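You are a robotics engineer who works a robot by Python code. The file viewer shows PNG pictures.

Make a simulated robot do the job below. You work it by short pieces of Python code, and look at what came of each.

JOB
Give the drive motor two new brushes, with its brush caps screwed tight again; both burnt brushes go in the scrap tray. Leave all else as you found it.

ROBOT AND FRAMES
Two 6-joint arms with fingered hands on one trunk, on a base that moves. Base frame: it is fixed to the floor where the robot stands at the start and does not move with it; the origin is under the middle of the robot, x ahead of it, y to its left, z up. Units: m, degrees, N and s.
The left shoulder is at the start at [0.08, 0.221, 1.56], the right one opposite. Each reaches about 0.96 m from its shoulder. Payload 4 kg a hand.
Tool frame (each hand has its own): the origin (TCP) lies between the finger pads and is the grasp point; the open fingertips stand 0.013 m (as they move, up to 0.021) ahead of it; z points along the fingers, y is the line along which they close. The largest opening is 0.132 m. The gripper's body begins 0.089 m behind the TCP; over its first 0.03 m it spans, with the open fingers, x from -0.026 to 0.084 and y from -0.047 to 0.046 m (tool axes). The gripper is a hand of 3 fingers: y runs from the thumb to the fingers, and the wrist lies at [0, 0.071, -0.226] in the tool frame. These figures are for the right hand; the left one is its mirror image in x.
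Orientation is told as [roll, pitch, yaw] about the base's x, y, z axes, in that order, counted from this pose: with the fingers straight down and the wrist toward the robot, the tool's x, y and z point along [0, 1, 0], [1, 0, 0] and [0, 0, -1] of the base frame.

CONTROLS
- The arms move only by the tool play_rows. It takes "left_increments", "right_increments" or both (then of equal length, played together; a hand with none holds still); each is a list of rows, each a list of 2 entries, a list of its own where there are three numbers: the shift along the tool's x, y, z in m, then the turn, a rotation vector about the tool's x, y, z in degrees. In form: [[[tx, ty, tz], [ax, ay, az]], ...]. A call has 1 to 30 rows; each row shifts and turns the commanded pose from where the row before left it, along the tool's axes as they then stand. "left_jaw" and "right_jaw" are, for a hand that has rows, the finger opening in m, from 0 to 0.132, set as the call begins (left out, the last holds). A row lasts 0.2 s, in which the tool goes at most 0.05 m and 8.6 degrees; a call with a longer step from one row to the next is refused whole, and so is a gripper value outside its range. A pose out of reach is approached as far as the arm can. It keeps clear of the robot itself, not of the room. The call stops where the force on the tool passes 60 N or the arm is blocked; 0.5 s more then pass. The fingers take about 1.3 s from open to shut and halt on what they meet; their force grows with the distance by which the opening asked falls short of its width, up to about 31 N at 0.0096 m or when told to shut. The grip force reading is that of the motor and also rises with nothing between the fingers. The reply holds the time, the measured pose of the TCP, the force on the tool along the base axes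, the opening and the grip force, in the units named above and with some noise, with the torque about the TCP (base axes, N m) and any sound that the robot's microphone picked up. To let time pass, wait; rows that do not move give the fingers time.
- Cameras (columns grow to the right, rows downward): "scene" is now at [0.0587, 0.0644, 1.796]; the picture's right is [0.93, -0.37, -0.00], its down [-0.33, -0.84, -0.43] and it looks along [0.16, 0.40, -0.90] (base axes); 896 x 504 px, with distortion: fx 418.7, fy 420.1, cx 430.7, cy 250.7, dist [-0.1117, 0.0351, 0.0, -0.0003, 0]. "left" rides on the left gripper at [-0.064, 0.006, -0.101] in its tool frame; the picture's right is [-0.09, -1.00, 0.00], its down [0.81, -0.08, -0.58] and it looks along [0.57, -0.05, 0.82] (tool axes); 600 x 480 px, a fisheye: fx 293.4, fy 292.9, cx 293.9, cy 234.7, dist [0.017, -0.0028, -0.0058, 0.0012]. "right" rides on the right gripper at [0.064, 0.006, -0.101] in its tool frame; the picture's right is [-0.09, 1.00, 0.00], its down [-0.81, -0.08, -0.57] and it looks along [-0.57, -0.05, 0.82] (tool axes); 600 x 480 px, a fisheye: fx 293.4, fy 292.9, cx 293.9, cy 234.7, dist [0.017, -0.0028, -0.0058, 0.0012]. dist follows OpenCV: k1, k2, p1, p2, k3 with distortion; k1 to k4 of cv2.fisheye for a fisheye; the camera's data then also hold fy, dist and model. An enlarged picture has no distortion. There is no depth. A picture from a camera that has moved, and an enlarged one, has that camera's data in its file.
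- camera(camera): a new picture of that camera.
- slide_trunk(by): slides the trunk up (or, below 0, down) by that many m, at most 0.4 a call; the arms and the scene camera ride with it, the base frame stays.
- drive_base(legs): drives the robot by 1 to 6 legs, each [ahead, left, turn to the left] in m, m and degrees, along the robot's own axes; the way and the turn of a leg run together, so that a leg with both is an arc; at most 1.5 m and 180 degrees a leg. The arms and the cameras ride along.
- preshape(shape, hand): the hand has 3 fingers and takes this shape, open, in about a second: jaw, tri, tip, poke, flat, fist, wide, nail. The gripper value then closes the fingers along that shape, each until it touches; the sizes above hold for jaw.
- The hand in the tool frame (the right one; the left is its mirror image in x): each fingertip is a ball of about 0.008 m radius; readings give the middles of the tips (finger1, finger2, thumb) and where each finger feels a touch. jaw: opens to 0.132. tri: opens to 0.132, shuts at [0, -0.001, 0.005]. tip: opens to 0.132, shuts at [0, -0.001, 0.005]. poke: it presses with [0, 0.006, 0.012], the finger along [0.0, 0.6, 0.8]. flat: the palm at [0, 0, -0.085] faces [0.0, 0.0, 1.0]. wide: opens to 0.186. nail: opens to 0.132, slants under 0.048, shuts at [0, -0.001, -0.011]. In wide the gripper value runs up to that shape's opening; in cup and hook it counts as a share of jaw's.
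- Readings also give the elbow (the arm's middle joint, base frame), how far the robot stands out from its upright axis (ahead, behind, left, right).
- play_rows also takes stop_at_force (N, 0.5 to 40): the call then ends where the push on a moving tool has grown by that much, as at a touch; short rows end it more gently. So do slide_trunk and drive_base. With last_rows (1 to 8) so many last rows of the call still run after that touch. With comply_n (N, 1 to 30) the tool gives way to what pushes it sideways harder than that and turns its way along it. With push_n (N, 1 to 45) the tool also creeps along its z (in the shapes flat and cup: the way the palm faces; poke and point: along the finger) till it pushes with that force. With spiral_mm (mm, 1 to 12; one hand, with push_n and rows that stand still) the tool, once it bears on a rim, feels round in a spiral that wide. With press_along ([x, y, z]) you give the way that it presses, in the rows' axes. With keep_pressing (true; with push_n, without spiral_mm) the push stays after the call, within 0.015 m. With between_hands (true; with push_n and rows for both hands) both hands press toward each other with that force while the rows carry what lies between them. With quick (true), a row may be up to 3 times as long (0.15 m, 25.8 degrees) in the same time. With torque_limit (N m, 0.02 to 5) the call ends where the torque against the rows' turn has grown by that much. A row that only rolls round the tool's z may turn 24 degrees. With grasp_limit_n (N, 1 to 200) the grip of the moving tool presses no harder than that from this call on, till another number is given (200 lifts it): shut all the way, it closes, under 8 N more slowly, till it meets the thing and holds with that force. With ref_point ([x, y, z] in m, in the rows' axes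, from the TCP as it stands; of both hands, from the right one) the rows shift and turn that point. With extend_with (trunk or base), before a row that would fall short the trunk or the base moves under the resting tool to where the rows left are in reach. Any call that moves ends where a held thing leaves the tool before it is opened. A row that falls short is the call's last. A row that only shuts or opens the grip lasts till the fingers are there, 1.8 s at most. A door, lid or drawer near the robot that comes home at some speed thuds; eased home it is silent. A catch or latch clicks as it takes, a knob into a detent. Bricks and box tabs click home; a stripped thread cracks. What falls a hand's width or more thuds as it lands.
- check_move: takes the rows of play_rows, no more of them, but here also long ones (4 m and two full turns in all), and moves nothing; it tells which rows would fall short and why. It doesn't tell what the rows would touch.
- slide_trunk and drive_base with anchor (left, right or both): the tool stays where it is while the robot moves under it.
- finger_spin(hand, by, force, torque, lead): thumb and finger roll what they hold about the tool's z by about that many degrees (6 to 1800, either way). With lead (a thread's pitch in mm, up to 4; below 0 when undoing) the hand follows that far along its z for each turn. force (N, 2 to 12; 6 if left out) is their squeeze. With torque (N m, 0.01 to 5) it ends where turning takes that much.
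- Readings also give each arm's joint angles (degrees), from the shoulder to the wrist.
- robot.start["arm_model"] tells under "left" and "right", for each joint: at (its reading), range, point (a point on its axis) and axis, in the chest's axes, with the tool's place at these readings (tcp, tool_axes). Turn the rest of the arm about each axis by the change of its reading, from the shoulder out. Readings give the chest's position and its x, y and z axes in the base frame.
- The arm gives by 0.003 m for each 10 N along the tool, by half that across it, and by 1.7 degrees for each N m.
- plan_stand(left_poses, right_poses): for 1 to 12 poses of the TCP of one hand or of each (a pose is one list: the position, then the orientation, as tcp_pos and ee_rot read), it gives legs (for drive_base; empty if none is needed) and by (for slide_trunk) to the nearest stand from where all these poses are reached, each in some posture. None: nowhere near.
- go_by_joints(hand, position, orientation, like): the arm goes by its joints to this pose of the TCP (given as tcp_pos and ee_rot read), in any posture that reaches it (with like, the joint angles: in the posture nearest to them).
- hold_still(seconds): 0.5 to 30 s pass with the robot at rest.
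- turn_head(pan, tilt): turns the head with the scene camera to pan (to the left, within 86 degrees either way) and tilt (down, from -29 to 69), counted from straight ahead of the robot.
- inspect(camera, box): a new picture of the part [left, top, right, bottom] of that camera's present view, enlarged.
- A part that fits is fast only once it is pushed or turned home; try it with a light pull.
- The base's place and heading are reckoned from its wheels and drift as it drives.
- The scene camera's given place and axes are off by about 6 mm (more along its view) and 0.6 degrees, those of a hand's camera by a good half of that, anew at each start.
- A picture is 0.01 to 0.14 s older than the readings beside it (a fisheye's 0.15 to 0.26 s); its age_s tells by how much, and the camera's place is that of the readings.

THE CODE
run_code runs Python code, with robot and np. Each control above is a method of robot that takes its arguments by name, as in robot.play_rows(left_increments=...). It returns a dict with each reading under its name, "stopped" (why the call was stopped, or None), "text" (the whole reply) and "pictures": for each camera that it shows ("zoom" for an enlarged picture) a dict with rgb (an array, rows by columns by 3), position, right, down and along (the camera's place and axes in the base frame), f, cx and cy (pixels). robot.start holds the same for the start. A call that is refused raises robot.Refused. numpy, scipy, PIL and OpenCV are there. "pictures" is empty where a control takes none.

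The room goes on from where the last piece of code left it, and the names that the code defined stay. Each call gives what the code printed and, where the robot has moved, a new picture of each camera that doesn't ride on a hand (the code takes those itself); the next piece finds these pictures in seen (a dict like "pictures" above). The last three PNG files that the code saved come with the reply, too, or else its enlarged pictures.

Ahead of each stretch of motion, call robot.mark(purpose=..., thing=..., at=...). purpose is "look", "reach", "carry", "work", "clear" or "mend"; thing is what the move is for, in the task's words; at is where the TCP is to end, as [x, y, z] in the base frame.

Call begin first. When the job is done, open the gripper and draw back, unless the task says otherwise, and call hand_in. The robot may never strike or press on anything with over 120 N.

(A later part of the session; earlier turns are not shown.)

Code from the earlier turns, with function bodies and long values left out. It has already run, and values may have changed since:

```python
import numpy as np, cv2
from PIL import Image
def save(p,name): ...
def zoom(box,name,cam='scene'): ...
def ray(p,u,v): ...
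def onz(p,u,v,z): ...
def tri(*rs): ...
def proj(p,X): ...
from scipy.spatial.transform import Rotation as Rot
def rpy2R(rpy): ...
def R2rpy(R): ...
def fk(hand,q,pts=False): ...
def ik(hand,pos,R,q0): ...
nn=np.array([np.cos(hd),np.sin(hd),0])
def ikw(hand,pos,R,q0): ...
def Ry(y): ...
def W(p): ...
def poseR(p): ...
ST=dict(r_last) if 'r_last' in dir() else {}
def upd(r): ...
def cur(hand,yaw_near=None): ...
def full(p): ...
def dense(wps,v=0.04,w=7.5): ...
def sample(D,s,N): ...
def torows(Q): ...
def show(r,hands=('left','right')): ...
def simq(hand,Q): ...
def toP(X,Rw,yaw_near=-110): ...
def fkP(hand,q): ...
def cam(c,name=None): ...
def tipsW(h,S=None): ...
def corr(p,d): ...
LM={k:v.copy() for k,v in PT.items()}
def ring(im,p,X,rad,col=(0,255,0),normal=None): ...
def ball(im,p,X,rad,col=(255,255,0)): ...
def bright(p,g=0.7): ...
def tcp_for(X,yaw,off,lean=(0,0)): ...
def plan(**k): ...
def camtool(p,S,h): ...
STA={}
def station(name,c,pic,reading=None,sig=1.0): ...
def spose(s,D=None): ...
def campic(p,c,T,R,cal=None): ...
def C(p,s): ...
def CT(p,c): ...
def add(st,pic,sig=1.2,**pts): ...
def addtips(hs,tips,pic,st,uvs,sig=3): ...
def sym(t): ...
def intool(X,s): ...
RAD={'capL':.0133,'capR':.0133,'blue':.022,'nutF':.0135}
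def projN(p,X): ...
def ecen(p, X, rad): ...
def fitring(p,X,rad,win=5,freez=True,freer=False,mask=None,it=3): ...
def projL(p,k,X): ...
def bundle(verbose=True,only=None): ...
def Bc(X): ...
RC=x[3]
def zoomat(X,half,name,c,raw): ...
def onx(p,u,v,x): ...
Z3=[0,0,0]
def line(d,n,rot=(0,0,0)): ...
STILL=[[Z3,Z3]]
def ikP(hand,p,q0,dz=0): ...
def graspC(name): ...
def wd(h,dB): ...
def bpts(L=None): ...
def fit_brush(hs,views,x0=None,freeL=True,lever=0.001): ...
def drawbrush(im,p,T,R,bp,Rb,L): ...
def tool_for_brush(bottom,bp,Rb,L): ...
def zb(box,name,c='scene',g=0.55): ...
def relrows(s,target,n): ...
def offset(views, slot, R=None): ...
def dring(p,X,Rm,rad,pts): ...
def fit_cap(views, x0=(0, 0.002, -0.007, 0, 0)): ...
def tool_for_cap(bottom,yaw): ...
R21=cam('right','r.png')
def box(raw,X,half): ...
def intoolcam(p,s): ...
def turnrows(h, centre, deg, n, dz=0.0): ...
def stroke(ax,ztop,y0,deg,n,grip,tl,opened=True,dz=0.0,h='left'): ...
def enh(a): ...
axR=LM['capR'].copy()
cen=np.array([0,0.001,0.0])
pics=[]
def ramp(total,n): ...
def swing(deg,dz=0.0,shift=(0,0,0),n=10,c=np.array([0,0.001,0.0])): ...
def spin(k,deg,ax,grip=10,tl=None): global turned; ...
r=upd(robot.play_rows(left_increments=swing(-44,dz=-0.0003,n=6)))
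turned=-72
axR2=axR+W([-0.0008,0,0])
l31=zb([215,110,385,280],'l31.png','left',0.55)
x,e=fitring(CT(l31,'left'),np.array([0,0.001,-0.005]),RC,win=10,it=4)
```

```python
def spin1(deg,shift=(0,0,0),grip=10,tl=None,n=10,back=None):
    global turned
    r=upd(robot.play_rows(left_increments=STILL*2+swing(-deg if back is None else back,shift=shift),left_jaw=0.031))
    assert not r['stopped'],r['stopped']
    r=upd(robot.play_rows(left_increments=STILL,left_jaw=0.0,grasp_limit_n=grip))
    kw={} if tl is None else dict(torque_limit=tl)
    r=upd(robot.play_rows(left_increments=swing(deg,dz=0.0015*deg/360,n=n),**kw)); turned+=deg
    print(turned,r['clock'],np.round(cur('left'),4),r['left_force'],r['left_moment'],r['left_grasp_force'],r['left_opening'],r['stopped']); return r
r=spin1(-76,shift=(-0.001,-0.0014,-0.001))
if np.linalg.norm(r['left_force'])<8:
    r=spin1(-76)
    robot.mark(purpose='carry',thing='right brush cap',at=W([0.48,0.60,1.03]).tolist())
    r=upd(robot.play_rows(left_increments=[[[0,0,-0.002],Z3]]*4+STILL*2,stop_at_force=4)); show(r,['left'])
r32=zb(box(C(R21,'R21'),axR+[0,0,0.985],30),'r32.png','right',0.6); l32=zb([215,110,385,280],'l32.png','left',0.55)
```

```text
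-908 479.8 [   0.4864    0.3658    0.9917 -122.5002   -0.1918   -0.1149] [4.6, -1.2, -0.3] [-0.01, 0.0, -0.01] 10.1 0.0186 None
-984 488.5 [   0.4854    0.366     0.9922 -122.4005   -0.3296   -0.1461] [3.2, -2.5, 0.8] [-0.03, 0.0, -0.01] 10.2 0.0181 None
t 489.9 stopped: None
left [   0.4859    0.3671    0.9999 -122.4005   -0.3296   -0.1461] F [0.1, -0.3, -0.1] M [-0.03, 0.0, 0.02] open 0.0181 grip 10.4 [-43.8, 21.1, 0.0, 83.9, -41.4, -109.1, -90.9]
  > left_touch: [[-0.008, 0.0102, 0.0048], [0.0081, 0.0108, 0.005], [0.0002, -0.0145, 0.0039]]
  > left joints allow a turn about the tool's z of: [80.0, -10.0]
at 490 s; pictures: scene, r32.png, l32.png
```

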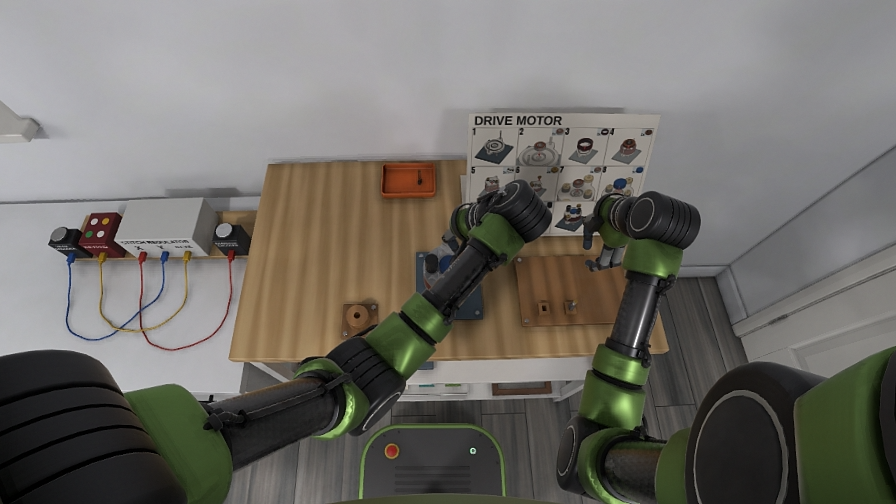

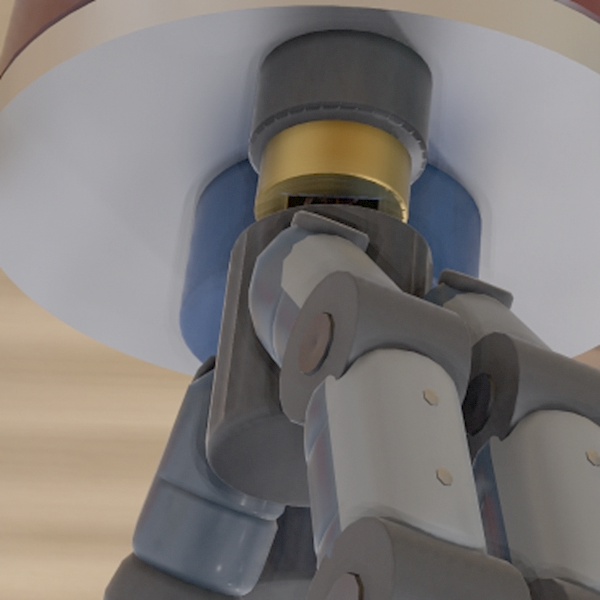

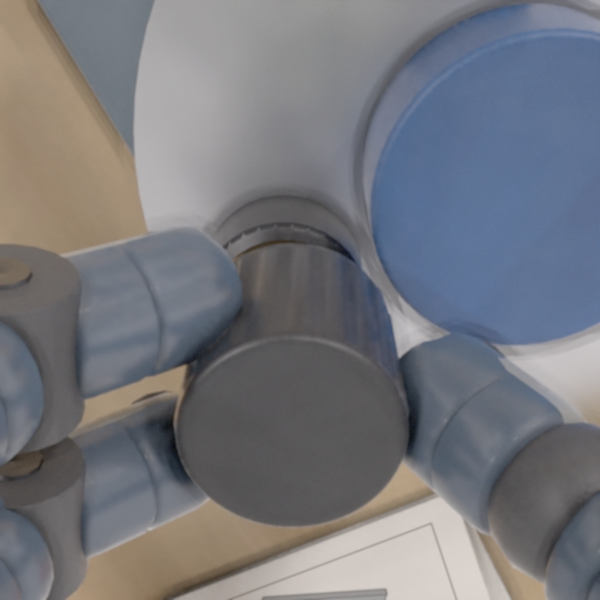

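```python
oldR=axR+[0,0,0.9905]
OFFB=[0.0063,0.0,0.0012]
gO=tcp_for(oldR,-110,OFFB); hov=gO+[0,0,0.024,0,0,0]
c=cur('left'); waitL=[0.48,0.63,1.02,-170,0,0]
LWp=[c+[0,0,0.024,-3,0,0],[0.486,0.42,1.04,-140,0,0],waitL]
RWp=[[0.476,0.17,1.04,-152,0,0],[0.48,0.33,1.035,-116,0,0],hov]
kw,Q=plan(v=0.035,left=LWp,right=RWp)
for h in Q:
    for o in simq(h,Q[h])[::2]: print(h,o)
for k in kw: kw[k]=kw[k]+STILL*2
t=robot.check_move(**kw)['text']; print(t)
if t.startswith('every'):
    robot.mark(purpose='reach',thing='right burnt brush',at=W(gO).tolist())
    r=upd(robot.play_rows(**kw)); show(r); print(r['right_fingertips'])
    R33=cam('right'); station('R33','right',R33,ST['right_tcp_pos']); r33=zb([200,110,400,310],'r33.png','right',0.7)
    S33=cam('scene'); station('S33','scene',S33); s33=zb([425,235,505,280],'s33.png',g=0.7)
    L33=cam('left'); station('L33','left',L33,ST['left_tcp_pos']); boxR=box(C(L33,'L33'),axR+[0,0,0.985],24); l33=zb(boxR,'l33.png','left',0.6)
```

```text
left ([0.486, 0.367, 1.0, -122.401, -0.33, -0.146], [-43, 21, 84, -41, -109, -91], 0.0)
left ([0.486, 0.367, 1.024, -125.596, -0.329, -0.146], [-43, 21, 88, -42, -110, -96], 0.0)
left ([0.486, 0.416, 1.04, -139.16, -0.004, -0.002], [-39, 14, 100, -40, -103, -113], 0.0)
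left ([0.485, 0.479, 1.039, -151.322, 0.0, 0.0], [-32, 7, 110, -34, -94, -128], 0.0)
left ([0.484, 0.543, 1.035, -160.967, 0.0, 0.0], [-23, 1, 116, -25, -86, -143], 0.0)
left ([0.481, 0.605, 1.026, -167.94, 0.0, 0.0], [-12, -4, 119, -15, -79, -158], 0.0)
left ([0.48, 0.63, 1.02, -170.0, 0.0, 0.0], [-7, -5, 120, -11, -77, -163], 0.0)
right ([0.475, 0.129, 1.038, -168.0, -0.293, -0.062], [17, -2, 120, 18, -83, 154], 0.0)
right ([0.475, 0.141, 1.039, -162.772, -0.163, -0.035], [16, -2, 120, 21, -84, 150], 0.0)
right ([0.476, 0.177, 1.04, -149.701, 0.0, 0.0], [13, -1, 120, 26, -88, 143], 0.0)
right ([0.477, 0.228, 1.039, -136.627, 0.0, 0.0], [6, -1, 119, 29, -90, 137], 0.0)
right ([0.479, 0.288, 1.037, -123.835, 0.0, 0.0], [-2, 1, 117, 31, -92, 134], 0.0)
right ([0.481, 0.348, 1.029, -113.029, 0.0, 0.0], [-10, 3, 113, 33, -92, 131], 0.0)
right ([0.482, 0.369, 1.016, -110.0, 0.0, 0.0], [-13, 3, 110, 33, -90, 129], 0.0)
every row is in reach
left fingertips at the last pose, as now bent (base frame): [[0.264, 0.745, 1.015], [0.275, 0.724, 1.015], [0.301, 0.75, 1.016]]
right fingertips at the last pose, as now bent (base frame): [[0.368, 0.471, 1.012], [0.344, 0.472, 1.011], [0.358, 0.508, 1.013]]
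t 493.6 stopped: None
left [   0.4821    0.6326    1.0197 -170.2      -0.1971   -0.034 ] F [0.2, -0.2, 0.0] M [0.01, -0.02, 0.0] open 0.0181 grip 9.9 [-7.9, -4.8, 0.0, 120.1, -11.9, -77.1, -163.1]
right [   0.4812    0.3689    1.0177 -109.9      -0.094     0.034 ] F [0.5, 0.0, 0.6] M [-0.02, 0.01, 0.0] open 0.0204 grip 0.1 [-11.9, 3.0, 0.0, 111.0, 33.3, -90.3, 128.7]
  > left_touch: [[-0.0075, 0.0109, 0.0054], [0.0075, 0.0104, 0.0053], [0.0008, -0.0135, 0.0052]]
  > left joints allow a turn about the tool's z of: [0.0, -70.0]
  > right joints allow a turn about the tool's z of: [40.0, -40.0]
[[0.0121, 0.0181, 0.0045], [-0.0121, 0.0185, 0.0058], [0.0001, -0.019, 0.0043]]
R33 picture-reading [ 1.4953 -0.6    -0.4181]
L33 picture-reading [ 1.5846 -2.6736  1.1892]
at 494 s; pictures: scene, r33.png, s33.png, l33.png
```

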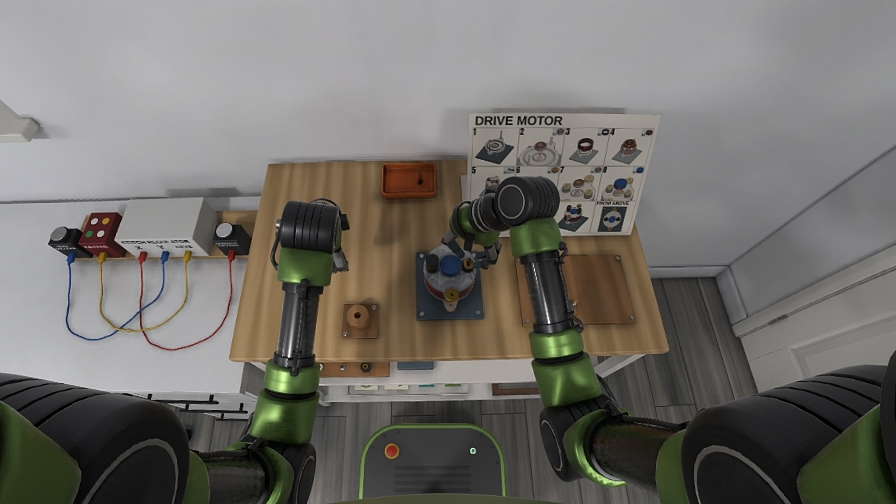

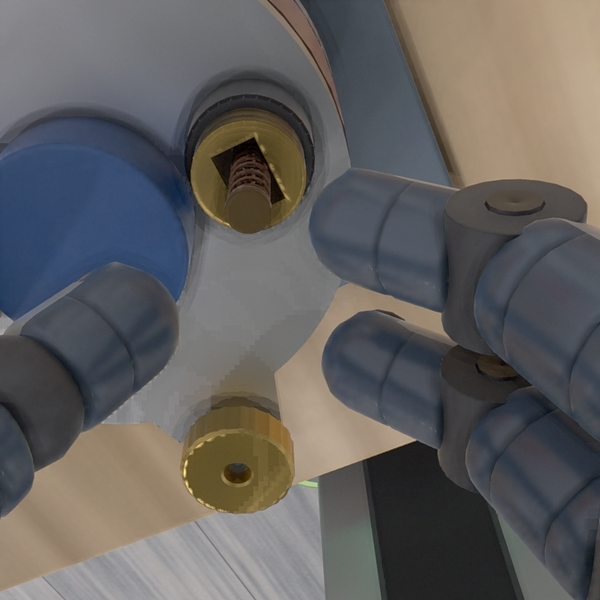

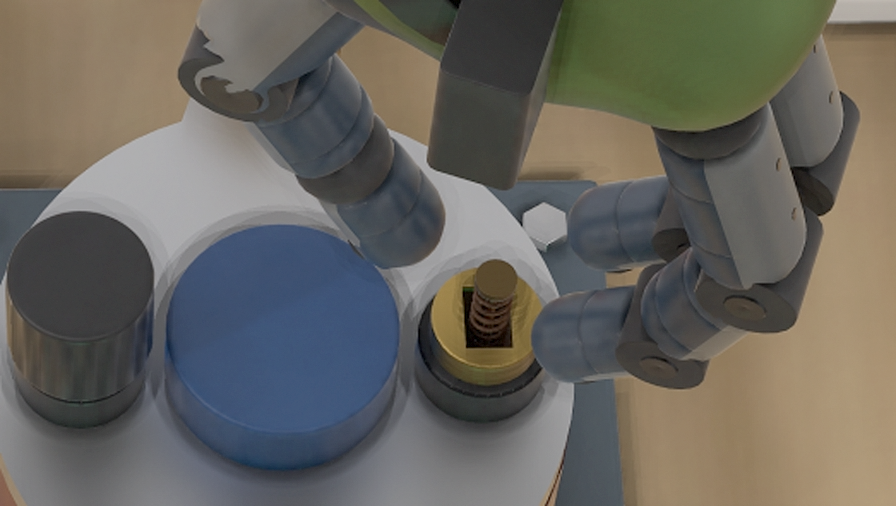

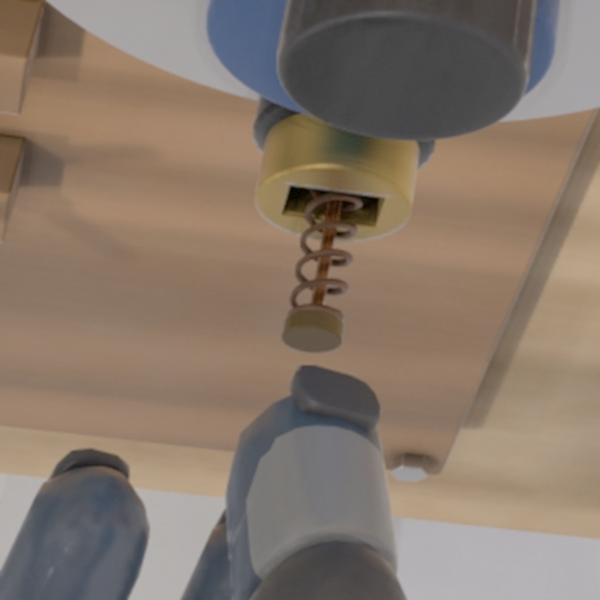

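```python
RAD['holdR']=.01055
add('R33',r33,1.5,oldR=(247.5,211),holdR=(249,172),srFL=(211,158),srFR=(253,137),srNR=(286,198))
add('S33',s33,1.5,oldR=(495.5,279),srNL=(467,348),srNR=(513,347.5),srFL=(463,287),blue=(283,329),capL=(80,275),scFR=(545,224))
add('L33',l33,2,oldR=(312,337),srNL=(290,186),srFL=(384,198),srNR=(282,215),srFR=(376,226),holdR=(333,204),capL=(402,76))
bundle(only=['R33','S33','L33','oldR','holdR','srFL','srFR','srNL','srNR','capL','capR'])
print('old in tool',intool(LM['oldR'],'R33'),toP(*spose('R33')))
```

```text
cost 149.55797233716027 310
scene [ 0.5292 -5.542  -7.586 ] [ 0.0903 -0.2699  0.1617] +- [2.2212 2.2259 2.1484]
left [-0.4489 -0.9442  3.9587] [-0.1109 -0.1774  0.0294] +- [0.3462 0.3293 0.5906]
right [4.463  2.7414 4.4606] [0.1349 0.2116 0.3545] +- [0.2919 0.2881 0.5205]
L33 [-0.6716 -0.1945 -0.0764] [-0.008   0.0052 -0.0644]
R33 [ 0.0825  0.0601 -0.1031] [ 0.0018 -0.0017 -0.0002]
S33 [ 0.1035 -0.3042 -0.1701] [-0.0008 -0.0148  0.0342]
capL [0.4874 0.4425 0.9949] [0.3184 0.365  0.5663]
capR [0.4879 0.3664 0.9946] [0.3475 0.4229 0.5667]
holdR [0.4878 0.3661 0.9751] [0.4404 0.4791 0.707 ]
oldR [0.4876 0.3662 0.9911] [0.4112 0.4163 0.6682]
srFL [0.4938 0.3708 0.9756] [0.4134 0.4167 0.6866]
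srFR [0.494  0.3624 0.9754] [0.4421 0.4775 0.7171]
srNL [0.4812 0.3706 0.9754] [0.4377 0.4592 0.7015]
srNR [0.4812 0.362  0.9754] [0.418  0.425  0.6959]
res c2FL S7 [1.8093 0.5065]
res slFL R8 [2.6546 1.6605]
res slNR R8 [-1.988  -1.3358]
res c1NL S13 [-0.6355  1.7824]
res [0.012  0.0186 0.0057] R13 [-1.7024 -1.6725]
old in tool [0.0062 0.0002 0.0262] [   0.4819    0.3685    1.0174 -109.8764   -0.1316   -0.1123]
at 494 s; pictures: none, as the robot has not moved
```

```python
r=upd(robot.play_rows(right_increments=line([0.0,0.0002,0.025],4))); show(r,['right'])
r=upd(robot.play_rows(right_increments=STILL,right_jaw=0.001,grasp_limit_n=5)); show(r,['right']); print(r['right_fingertips'])
r34=zb([230,150,350,270],'r34.png','right',0.7)
S34=cam('scene'); station('S34','scene',S34); s34=zoom([365,155,455,206],'s34.png')
```

```text
t 494.8 stopped: None
right [   0.4814    0.3688    0.9919 -109.9      -0.094     0.034 ] F [-0.2, -0.1, 0.7] M [0.01, 0.01, -0.03] open 0.0204 grip 0.1 [-12.0, 2.0, 0.0, 107.8, 33.3, -86.9, 126.5]
  > left_touch: [[-0.0081, 0.0089, 0.0052], [0.0085, 0.0094, 0.0049], [-0.0012, -0.0139, 0.0029]]
  > right joints allow a turn about the tool's z of: [40.0, -40.0]
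t 496.4 stopped: None
right [   0.4813    0.3688    0.9917 -109.9      -0.094     0.034 ] F [-0.6, 0.4, -0.1] M [-0.04, 0.0, -0.01] open 0.002 grip 5.2 [-12.0, 2.0, 0.0, 107.8, 33.3, -86.8, 126.5]
  > left_touch: [[-0.0086, 0.009, 0.0058], [0.0085, 0.009, 0.0052], [-0.0005, -0.0152, 0.0042]]
  > right_touch: [[0.0077, 0.0044, 0.0047], -, [0.0042, -0.0036, 0.0037]]
  > right joints allow a turn about the tool's z of: [40.0, -40.0]
[[0.0115, 0.0079, 0.0044], [-0.0116, 0.0037, 0.0044], [0.0001, -0.0091, 0.0034]]
at 496 s; pictures: scene, r34.png, s34.png
```

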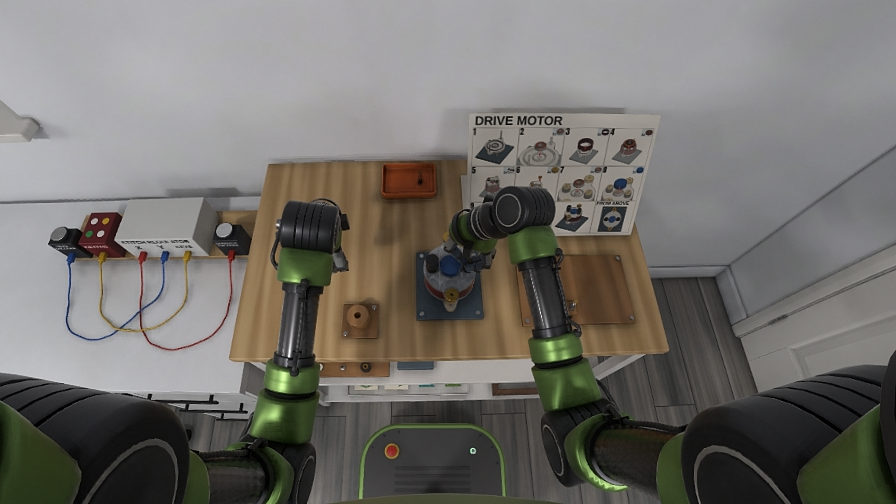

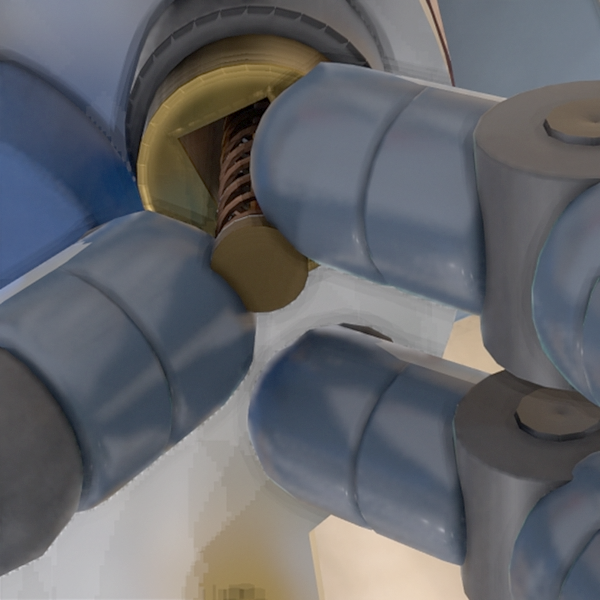

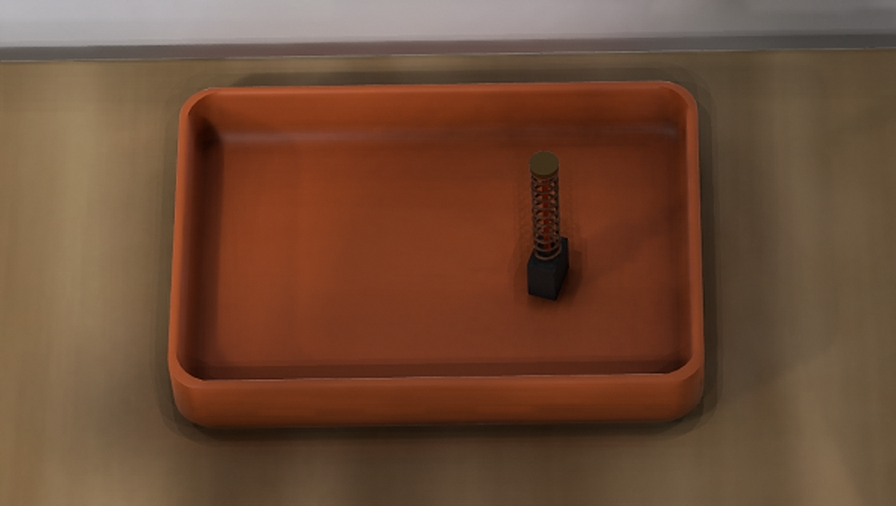

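```python
print(Bc(onz(C(s34,'S34'),547,288,0.868)))
trayP2=[0.762,0.522,0.917,-100,35,0]
c=cur('right'); up=c+[0,0,0.05,0,0,0]
lift=line(wd('right',[0,0,0.05]),7)[:-1]
done=sum(np.array(x[0]) for x in lift); a=c.copy(); a[:3]+=Bc(rpy2R(ST['right_ee_rot'])@done)
D,s=dense([a,[0.50,0.378,1.048,-109,2,0],[0.58,0.44,1.045,-105,12,0],[0.70,0.51,1.0,-101,29,0],[0.752,0.522,0.945,-100,34.5,0],trayP2],0.04,7.5)
Q2=sample(D,s,int(np.ceil(s[-1]+2.5))); print(np.round(Q2,3))
rows=lift+torows(Q2)
t=robot.check_move(right_increments=rows)['text']; print(t)
```

```text
[0.7744 0.4721 0.868 ]
[[   0.481    0.369    1.039 -109.9     -0.094    0.034]
 [   0.488    0.372    1.043 -109.599    0.597    0.019]
 [   0.507    0.383    1.048 -108.631    2.872    0.   ]
 [   0.539    0.407    1.047 -106.991    6.669    0.   ]
 [   0.569    0.432    1.046 -105.475   10.552    0.   ]
 [   0.601    0.454    1.042 -104.159   14.947    0.   ]
 [   0.633    0.476    1.033 -102.989   19.662    0.   ]
 [   0.665    0.495    1.019 -101.948   24.358    0.   ]
 [   0.697    0.509    1.002 -101.063   28.68     0.   ]
 [   0.727    0.518    0.978 -100.369   32.173    0.   ]
 [   0.751    0.522    0.947 -100.001   34.448    0.   ]
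 [   0.76     0.522    0.925 -100.      34.948    0.   ]
 [   0.762    0.522    0.917 -100.      35.       0.   ]]
every row is in reach
right fingertips at the last pose, as now bent (base frame): [[0.597, 0.709, 0.92], [0.576, 0.711, 0.908], [0.584, 0.725, 0.916]]
at 496 s; pictures: scene
```

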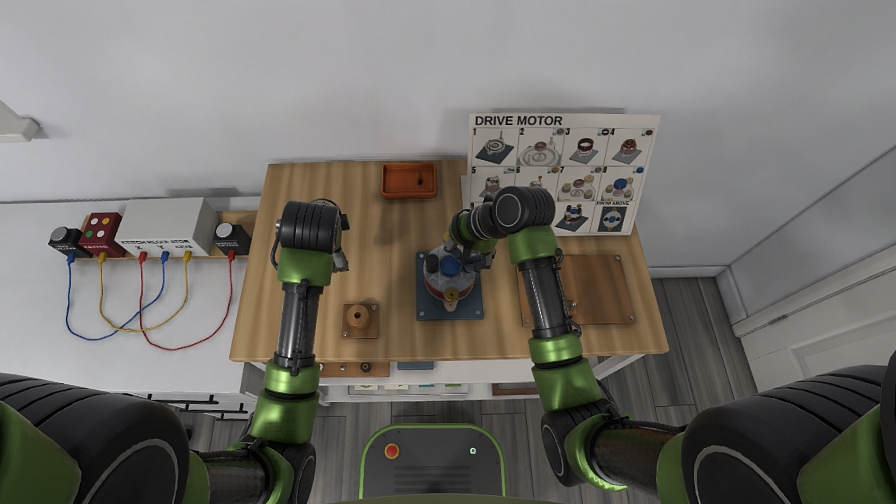

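```python
robot.mark(purpose='carry',thing='right burnt brush',at=W(trayP2).tolist())
r=upd(robot.play_rows(right_increments=rows+STILL)); show(r,['right'])
R35=cam('right','r.png')
```

```text
t 500.8 stopped: None
right [   0.7656    0.5197    0.9163 -100.2135   35.1213   -0.0592] F [0.9, -0.4, 0.1] M [0.01, 0.01, 0.01] open 0.0003 grip 4.4 [-22.9, 46.0, 0.0, 18.5, 63.9, -25.1, 58.9]
  > left_touch: [[-0.0087, 0.0091, 0.0046], [0.0078, 0.009, 0.0048], [-0.0002, -0.0156, 0.0035]]
  > right_touch: [[0.0085, 0.0028, 0.0055], -, [0.0037, -0.0034, 0.0041]]
  > right joints allow a turn about the tool's z of: [20.0, 0.0]
at 501 s; pictures: scene, r.png
```

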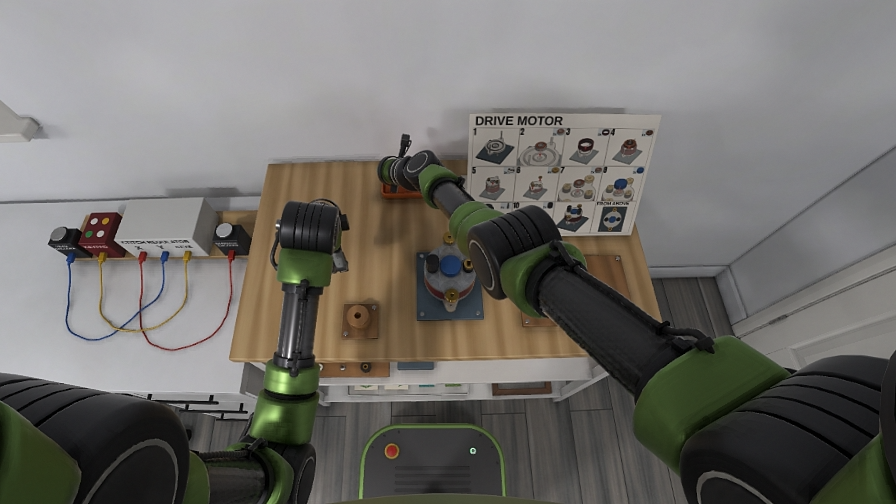

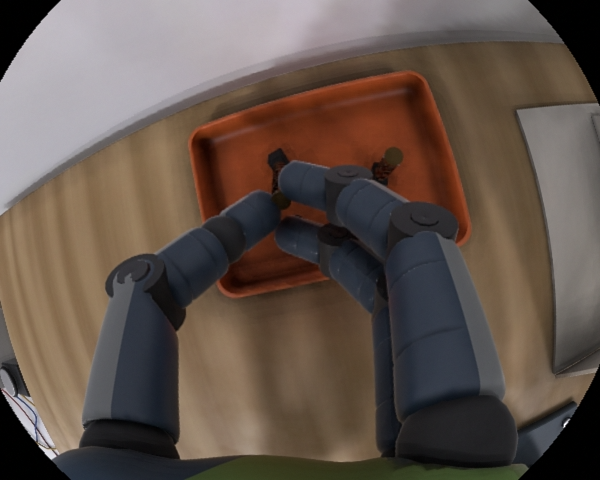

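```python
robot.mark(purpose='clear',thing='right burnt brush',at=ST['right_tcp_pos'])
r=upd(robot.play_rows(right_increments=STILL*2,right_jaw=0.017)); show(r,['right'])
R36=cam('right','r.png')
X=LM['br2'].copy(); X[2]=0.8988
g2=tcp_for(X,-90,[0,0.0015,0.0],(0,-5)); print(g2)
h2=g2+[0,0,0.036,0,0,0]
WP=[[0.745,0.519,0.955,-100,33,0],[0.69,0.50,1.005,-100,26,0],[0.57,0.41,1.04,-105,11,0],[0.465,0.24,1.01,-105,1,-2],[0.423,0.142,0.96,-95,0,-5],h2]
kw,Q=plan(v=0.042,right=WP)
for o in simq('right',Q['right'])[::2]: print(o)
rows=kw['right_increments']+STILL*2
print(robot.check_move(right_increments=rows)['text'])
```

```text
t 502.4 stopped: None
right [   0.7657    0.5198    0.9164 -100.2079   35.0229   -0.0404] F [0.3, -0.2, -0.3] M [0.0, 0.03, -0.04] open 0.017 grip 0.0 [-22.9, 46.0, 0.0, 18.5, 63.8, -25.1, 59.0]
  > left_touch: [[-0.0083, 0.0099, 0.0051], [0.0078, 0.0088, 0.0049], [0.0003, -0.015, 0.0038]]
  > right joints allow a turn about the tool's z of: [20.0, 0.0]
[  0.4193   0.1351   0.8987 -90.       0.      -5.    ]
([0.766, 0.52, 0.916, -100.208, 35.023, -0.04], [-23, 49, 12, 70, -24, 52], 0.0053)
([0.751, 0.519, 0.945, -100.023, 33.684, -0.005], [-23, 38, 39, 43, -34, 83], 0.0)
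([0.697, 0.503, 1.001, -100.0, 26.919, 0.0], [-23, 27, 69, 30, -55, 104], 0.0)
([0.632, 0.465, 1.028, -102.253, 18.515, 0.0], [-21, 20, 88, 29, -70, 115], 0.0)
([0.572, 0.413, 1.04, -104.992, 11.249, 0.0], [-16, 13, 101, 31, -82, 121], 0.0)
([0.524, 0.348, 1.034, -105.0, 5.944, -0.395], [-9, 7, 108, 35, -91, 120], 0.0)
([0.485, 0.279, 1.02, -105.0, 2.14, -1.335], [0, 3, 112, 38, -99, 115], 0.0)
([0.451, 0.209, 1.001, -103.906, 0.574, -2.831], [11, -1, 113, 39, -105, 105], 0.0)
([0.424, 0.144, 0.963, -95.689, 0.003, -4.984], [20, -2, 108, 37, -111, 87], 0.0)
([0.419, 0.135, 0.935, -90.0, 0.0, -5.0], [22, -2, 103, 35, -112, 78], 0.0)
every row is in reach
right fingertips at the last pose, as now bent (base frame): [[0.378, 0.235, 0.931], [0.355, 0.229, 0.932], [0.356, 0.265, 0.93]]
at 502 s; pictures: scene, r.png
```

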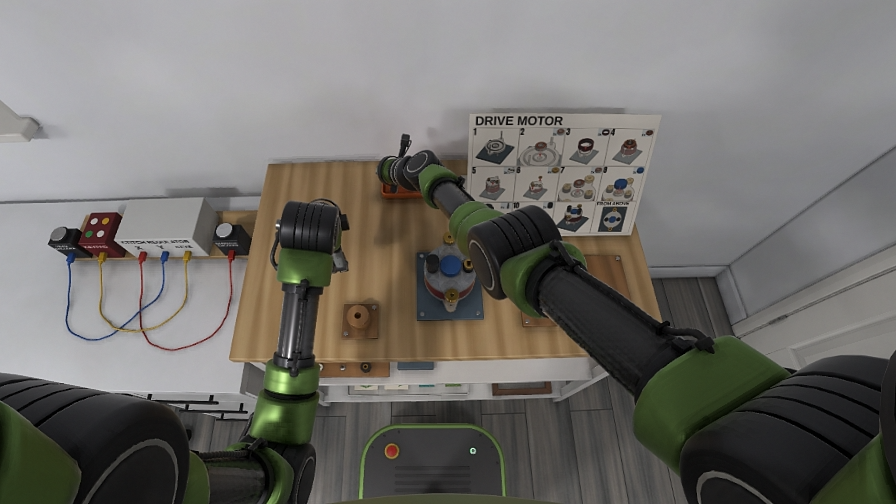

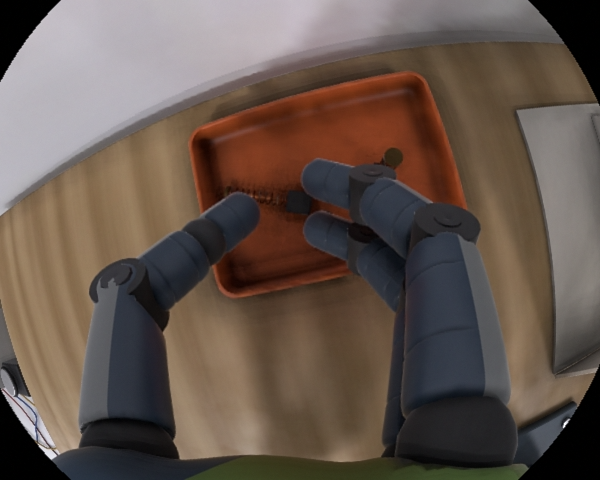

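```python
robot.mark(purpose='reach',thing='second new brush',at=W(g2).tolist())
r=upd(robot.play_rows(right_increments=rows,right_jaw=0.022)); show(r,['right']); print(r['right_fingertips'])
R37=cam('right'); station('R37','right',R37,ST['right_tcp_pos']); r37=zb([220,110,370,260],'r37.png','right',0.7)
S37=cam('scene'); station('S37','scene',S37); s37=zb([515,280,615,336],'s37.png',g=0.7)
t37=zoom([365,155,455,206],'t37.png')
```

```text
t 506.5 stopped: None
right [  0.4179   0.1344   0.9349 -90.       0.      -5.    ] F [0.1, -0.4, 0.1] M [0.0, -0.01, -0.01] open 0.0218 grip 0.0 [22.2, -2.2, 0.0, 103.9, 34.9, -112.4, 77.7]
  > left_touch: [[-0.0073, 0.0091, 0.0046], [0.0079, 0.009, 0.0047], [0.0006, -0.0152, 0.0038]]
  > right joints allow a turn about the tool's z of: [90.0, 0.0]
[[0.0119, 0.0184, 0.005], [-0.0119, 0.0191, 0.0053], [0.0001, -0.02, 0.0042]]
R37 picture-reading [ 0.7094 -0.215   0.5065]
at 507 s; pictures: scene, r37.png, s37.png, t37.png
```

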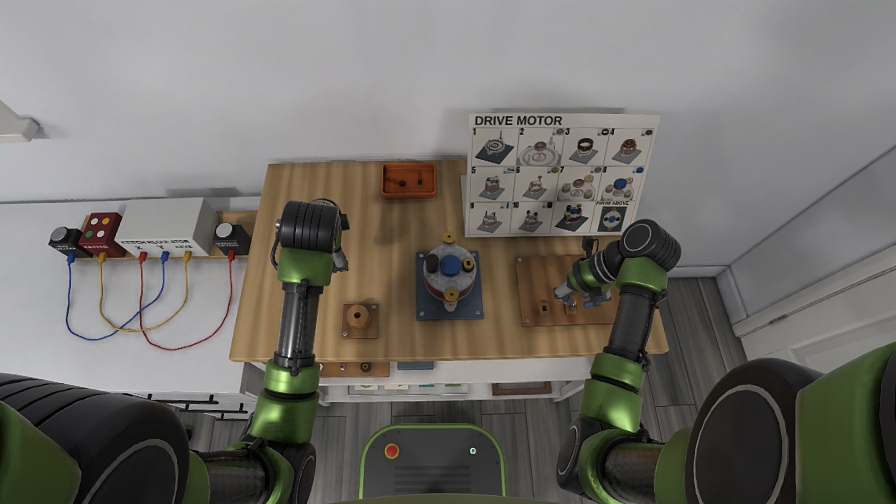

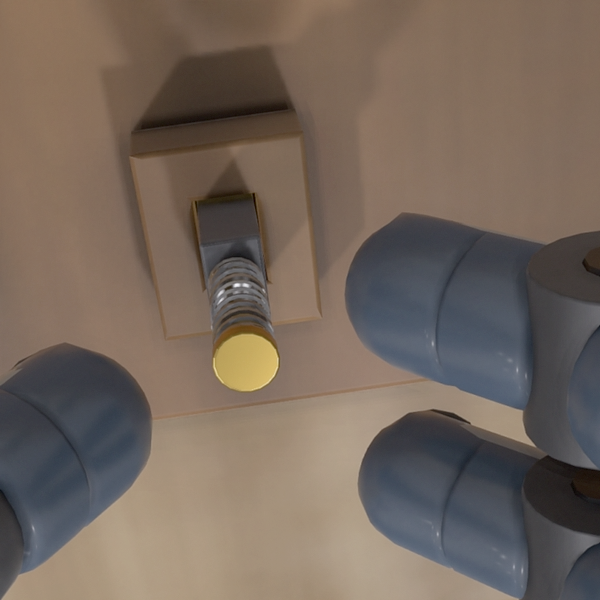

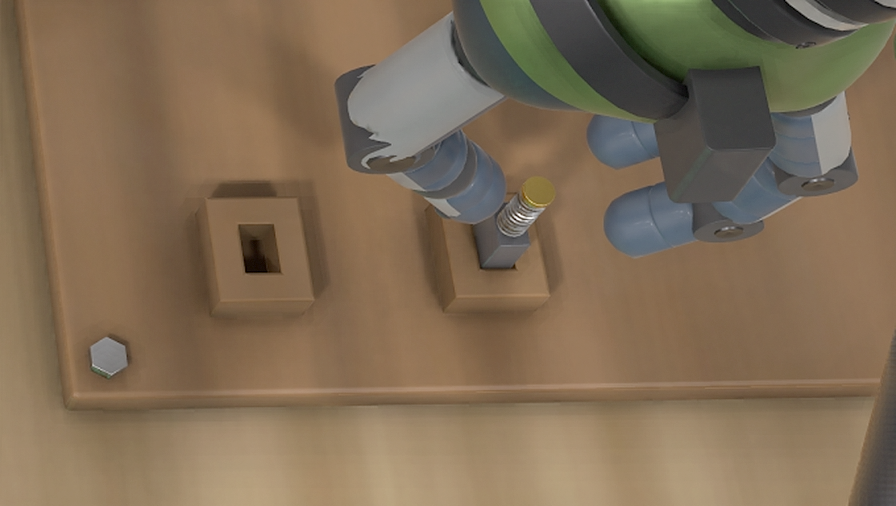

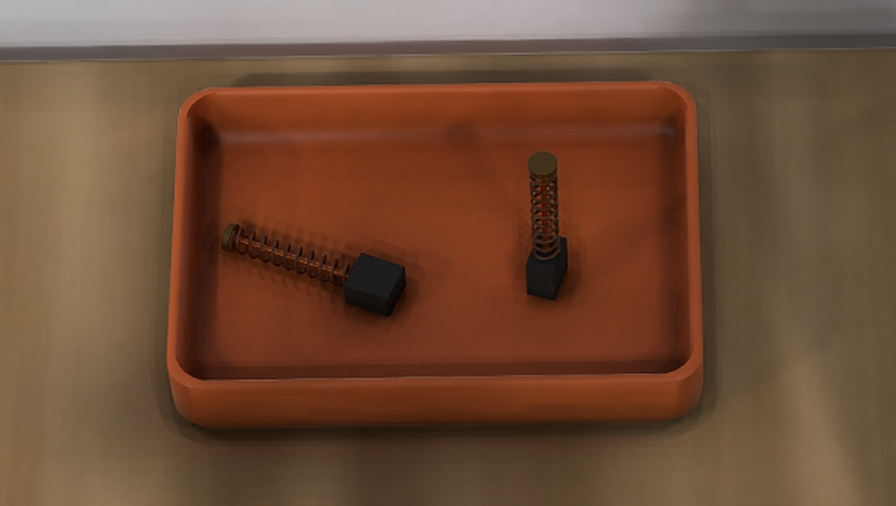

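```python
add('R37',r37,br2=(246,362),k2FL=(131,157),k2NL=(166,339),k2NR=(322,319),c2FL=(201,248))
add('S37',s37,1.5,br2=(539,191),bdNL=(108,355),k1NL=(221,301),k1NR=(314,299),k1FL=(206,199),k2NL=(457,297),k2NR=(550,295))
addtips('R37',sym(ST['right_fingertips']),s37,'S37',[(618,137),(636,224),(471,190)],4)
bundle(only=['R37','S37','br2','c2FL','c2NL','c2NR'])
p=C(r37,'R37'); A_,B_=onz(p,201,248,0.8983),onz(p,260,237,0.8983); print(Bc(A_),Bc(B_),np.degrees(np.arctan2(*(Bc(B_)-Bc(A_))[:2]*[1,-1])))
cc=(A_+B_)/2-0.00595*nn; print('carbon top',Bc(cc),intool(cc,'R37'),'head',Bc(LM['br2']),intool(LM['br2'],'R37'),toP(*spose('R37')))
```

```text
cost 169.86559403362315 340
scene [ 0.1324 -5.6671 -7.353 ] [ 0.0849 -0.2472  0.1463] +- [2.1435 2.2032 1.8488]
left [-0.4071 -1.0078  3.9369] [-0.1452 -0.1926  0.0209] +- [0.3388 0.3212 0.5865]
right [4.434  2.7085 4.4148] [0.1186 0.2195 0.3709] +- [0.2816 0.276  0.4804]
R37 [ 0.1012 -0.1609 -0.3313] [ 0.0216 -0.0464 -0.0336]
S37 [ 0.0311  0.026  -0.0837] [0.0107 0.0161 0.0082]
br2 [0.4193 0.1337 0.9221] [0.4906 0.5457 0.6916]
c2FL [0.4249 0.1373 0.8985] [0.5055 0.5571 0.7872]
c2NL [0.4136 0.1377 0.8985] [0.5301 0.5797 0.9119]
c2NR [0.4137 0.1297 0.8993] [0.6016 0.681  0.8842]
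res c2FL R7 [-1.4216  2.5898]
res slFL R8 [2.651  1.6619]
res slNR R8 [-1.9844 -1.3278]
res c1NL S13 [-0.6596  1.7872]
res c2FL R37 [ 1.6567 -1.3653]
res [0.012  0.0186 0.0057] R13 [-1.6966 -1.6588]
[0.4246 0.1376 0.8983] [0.4251 0.1297 0.8983] 3.452803938825761
carbon top [0.4189 0.1336 0.8983] [ 0.0006 -0.0028  0.0364] head [0.4193 0.1337 0.9221] [ 0.001  -0.0008  0.0127] [  0.4183   0.1341   0.9348 -89.9621   0.1081  -5.0961]
at 507 s; pictures: none, as the robot has not moved
```

```python
r=upd(robot.play_rows(right_increments=line([0.0008,-0.0043,0.0358],6)+STILL*2,right_jaw=0.016)); show(r,['right'])
R38=cam('right'); station('R38','right',R38,ST['right_tcp_pos']); r38=zb([220,160,350,290],'r38.png','right',0.6)
x,e=fitring(CT(r38,'right'),np.array([0,0.0035,-0.023]),.0038,win=12,it=5); print('head in tool',x,e)
p=C(r38,'R38'); x2,e=fitring(p,LM['br2'],.0038,win=25,it=7,freez=False); print(Bc(x2),Bc(LM['br2']),e)
```

```text
t 508.2 stopped: None
right [  0.417    0.134    0.8992 -90.       0.      -5.    ] F [0.8, 0.1, -0.1] M [0.03, 0.02, -0.05] open 0.016 grip 0.0 [22.0, -2.5, 0.0, 98.2, 33.8, -107.5, 74.3]
  > left_touch: [[-0.008, 0.0093, 0.0052], [0.0079, 0.0089, 0.0047], [0.0, -0.0147, 0.0041]]
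  > right joints allow a turn about the tool's z of: [90.0, -10.0]
R38 picture-reading [ 2.4618  2.2341 -1.0142]
head in tool [-0.0003  0.0032 -0.0215  0.0038] 0.8733508259766634
[0.4193 0.1334 0.9221] [0.4193 0.1337 0.9221] 0.8173237888250777
at 508 s; pictures: scene, r38.png
```

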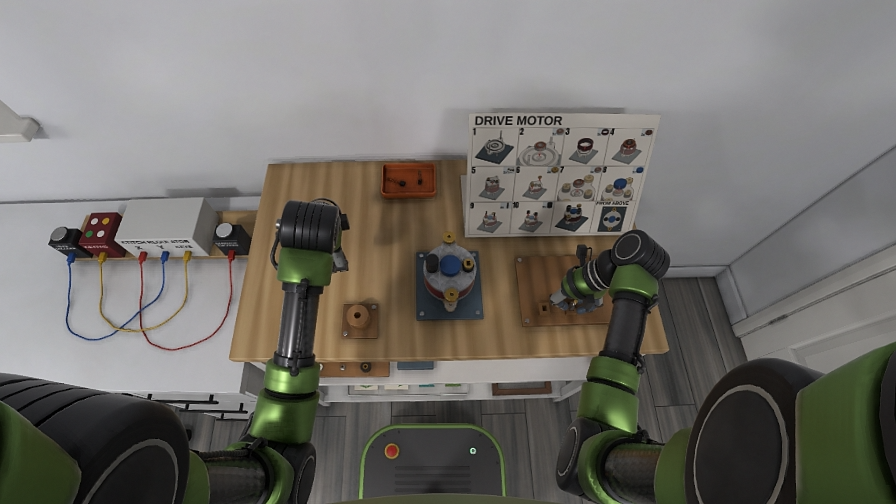

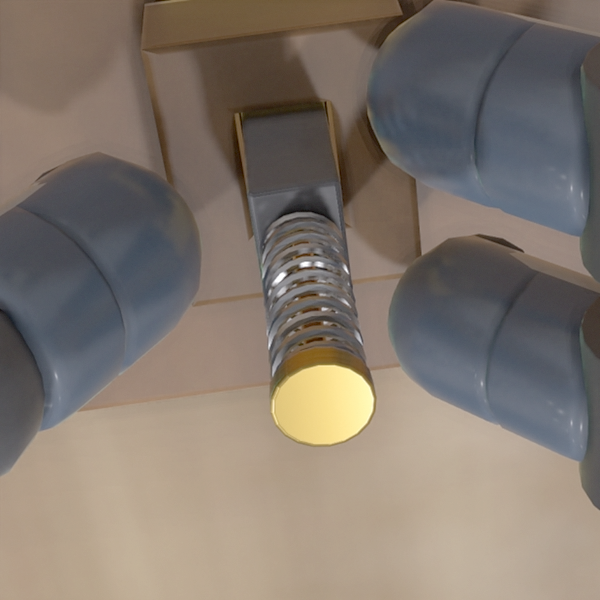

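```python
STA['R38']['sig']=0.002
add('R38',r38,1.5,br2=(323.5,404.5),k2FL=(143,51),k2NL=(192,304),c2FL=(250,196))
bundle(only=['R38','br2'])
p=C(r38,'R38'); A_,B_=onz(p,250,196,0.8984),onz(p,337,184,0.8984); cc=(A_+B_)/2-0.00595*nn
print(Bc(A_),Bc(B_),'carbon top in tool',intool(cc,'R38'),'head',intool(LM['br2'],'R38'))
```

```text
cost 172.28128394061204 348
scene [ 0.1567 -5.6294 -7.4062] [ 0.0874 -0.2486  0.1489] +- [2.1356 2.201  1.8234]
left [-0.4095 -1.0087  3.9364] [-0.1457 -0.1915  0.0237] +- [0.338  0.3204 0.5863]
right [4.4118 2.7044 4.3892] [0.1154 0.2285 0.3733] +- [0.2797 0.274  0.4762]
R38 [-0.0177  0.2292  0.1058] [-0.0342 -0.0193  0.0175]
br2 [0.4193 0.1336 0.922 ] [0.4812 0.5267 0.6702]
res c2FL R7 [-1.5813  2.9528]
res slFL R8 [2.6518 1.6621]
res slNR R8 [-1.9846 -1.3267]
res c1NL S13 [-0.6575  1.7903]
res [0.012  0.0186 0.0057] R13 [-1.6951 -1.6525]
[0.4247 0.1374 0.8984] [0.4248 0.1299 0.8984] carbon top in tool [0.0002 0.0012 0.0005] head [ 0.0008  0.0034 -0.023 ]
at 508 s; pictures: none, as the robot has not moved
```

```python
r=upd(robot.play_rows(right_increments=STILL*2,right_jaw=0.0,grasp_limit_n=3)); show(r,['right']); print(r['right_fingertips'])
tc=r.get('right_touch'); print(tc)
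if r['right_grasp_force']>2 and r['right_opening']>0.001:
    robot.mark(purpose='carry',thing='second new brush',at=W([0.4876,0.3662,0.992]).tolist())
    r=upd(robot.play_rows(right_increments=line(wd('right',[0,0,0.026]),5)+STILL*2)); show(r,['right']); print(r['right_fingertips'])
R39=cam('right'); station('R39','right',R39,ST['right_tcp_pos']); r39=zb([220,140,360,280],'r39.png','right',0.6)
S39=cam('scene'); station('S39','scene',S39); s39=zb([540,280,610,320],'s39.png',g=0.6)
```

```text
t 509.4 stopped: None
right [  0.4169   0.134    0.8992 -90.       0.      -5.    ] F [0.1, -0.1, 0.8] M [0.01, 0.03, -0.01] open 0.0017 grip 3.5 [22.0, -2.5, 0.0, 98.2, 33.8, -107.5, 74.3]
  > left_touch: [[-0.0075, 0.0091, 0.0059], [0.0076, 0.0094, 0.0054], [0.0001, -0.0158, 0.0034]]
  > right_touch: [[0.0069, 0.0037, 0.0051], [-0.0042, 0.0064, 0.0053], [0.0012, -0.0034, 0.0048]]
  > right joints allow a turn about the tool's z of: [90.0, -10.0]
[[0.0115, 0.0089, 0.0066], [-0.0122, 0.0086, 0.005], [0.0001, -0.0099, 0.0041]]
[[0.0069, 0.0037, 0.0051], [-0.0042, 0.0064, 0.0053], [0.0012, -0.0034, 0.0048]]
t 511.1 stopped: None
right [  0.4169   0.1362   0.9253 -90.       0.      -5.    ] F [0.0, -0.1, -0.3] M [0.0, 0.03, 0.01] open 0.0014 grip 3.2 [22.0, -2.5, 0.0, 102.6, 34.6, -111.1, 76.9]
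  > left_touch: [[-0.0073, 0.0083, 0.005], [0.0078, 0.0082, 0.0048], [-0.0001, -0.0154, 0.004]]
  > right_touch: [[0.0069, 0.0041, 0.0056], [-0.0048, 0.0051, 0.0042], [0.0026, -0.0028, 0.0045]]
  > right joints allow a turn about the tool's z of: [90.0, 0.0]
[[0.012, 0.0079, 0.0053], [-0.012, 0.0073, 0.005], [0.0001, -0.0099, 0.0041]]
R39 picture-reading [ 0.6358 -0.9294 -0.3271]
at 511 s; pictures: scene, r39.png, s39.png
```

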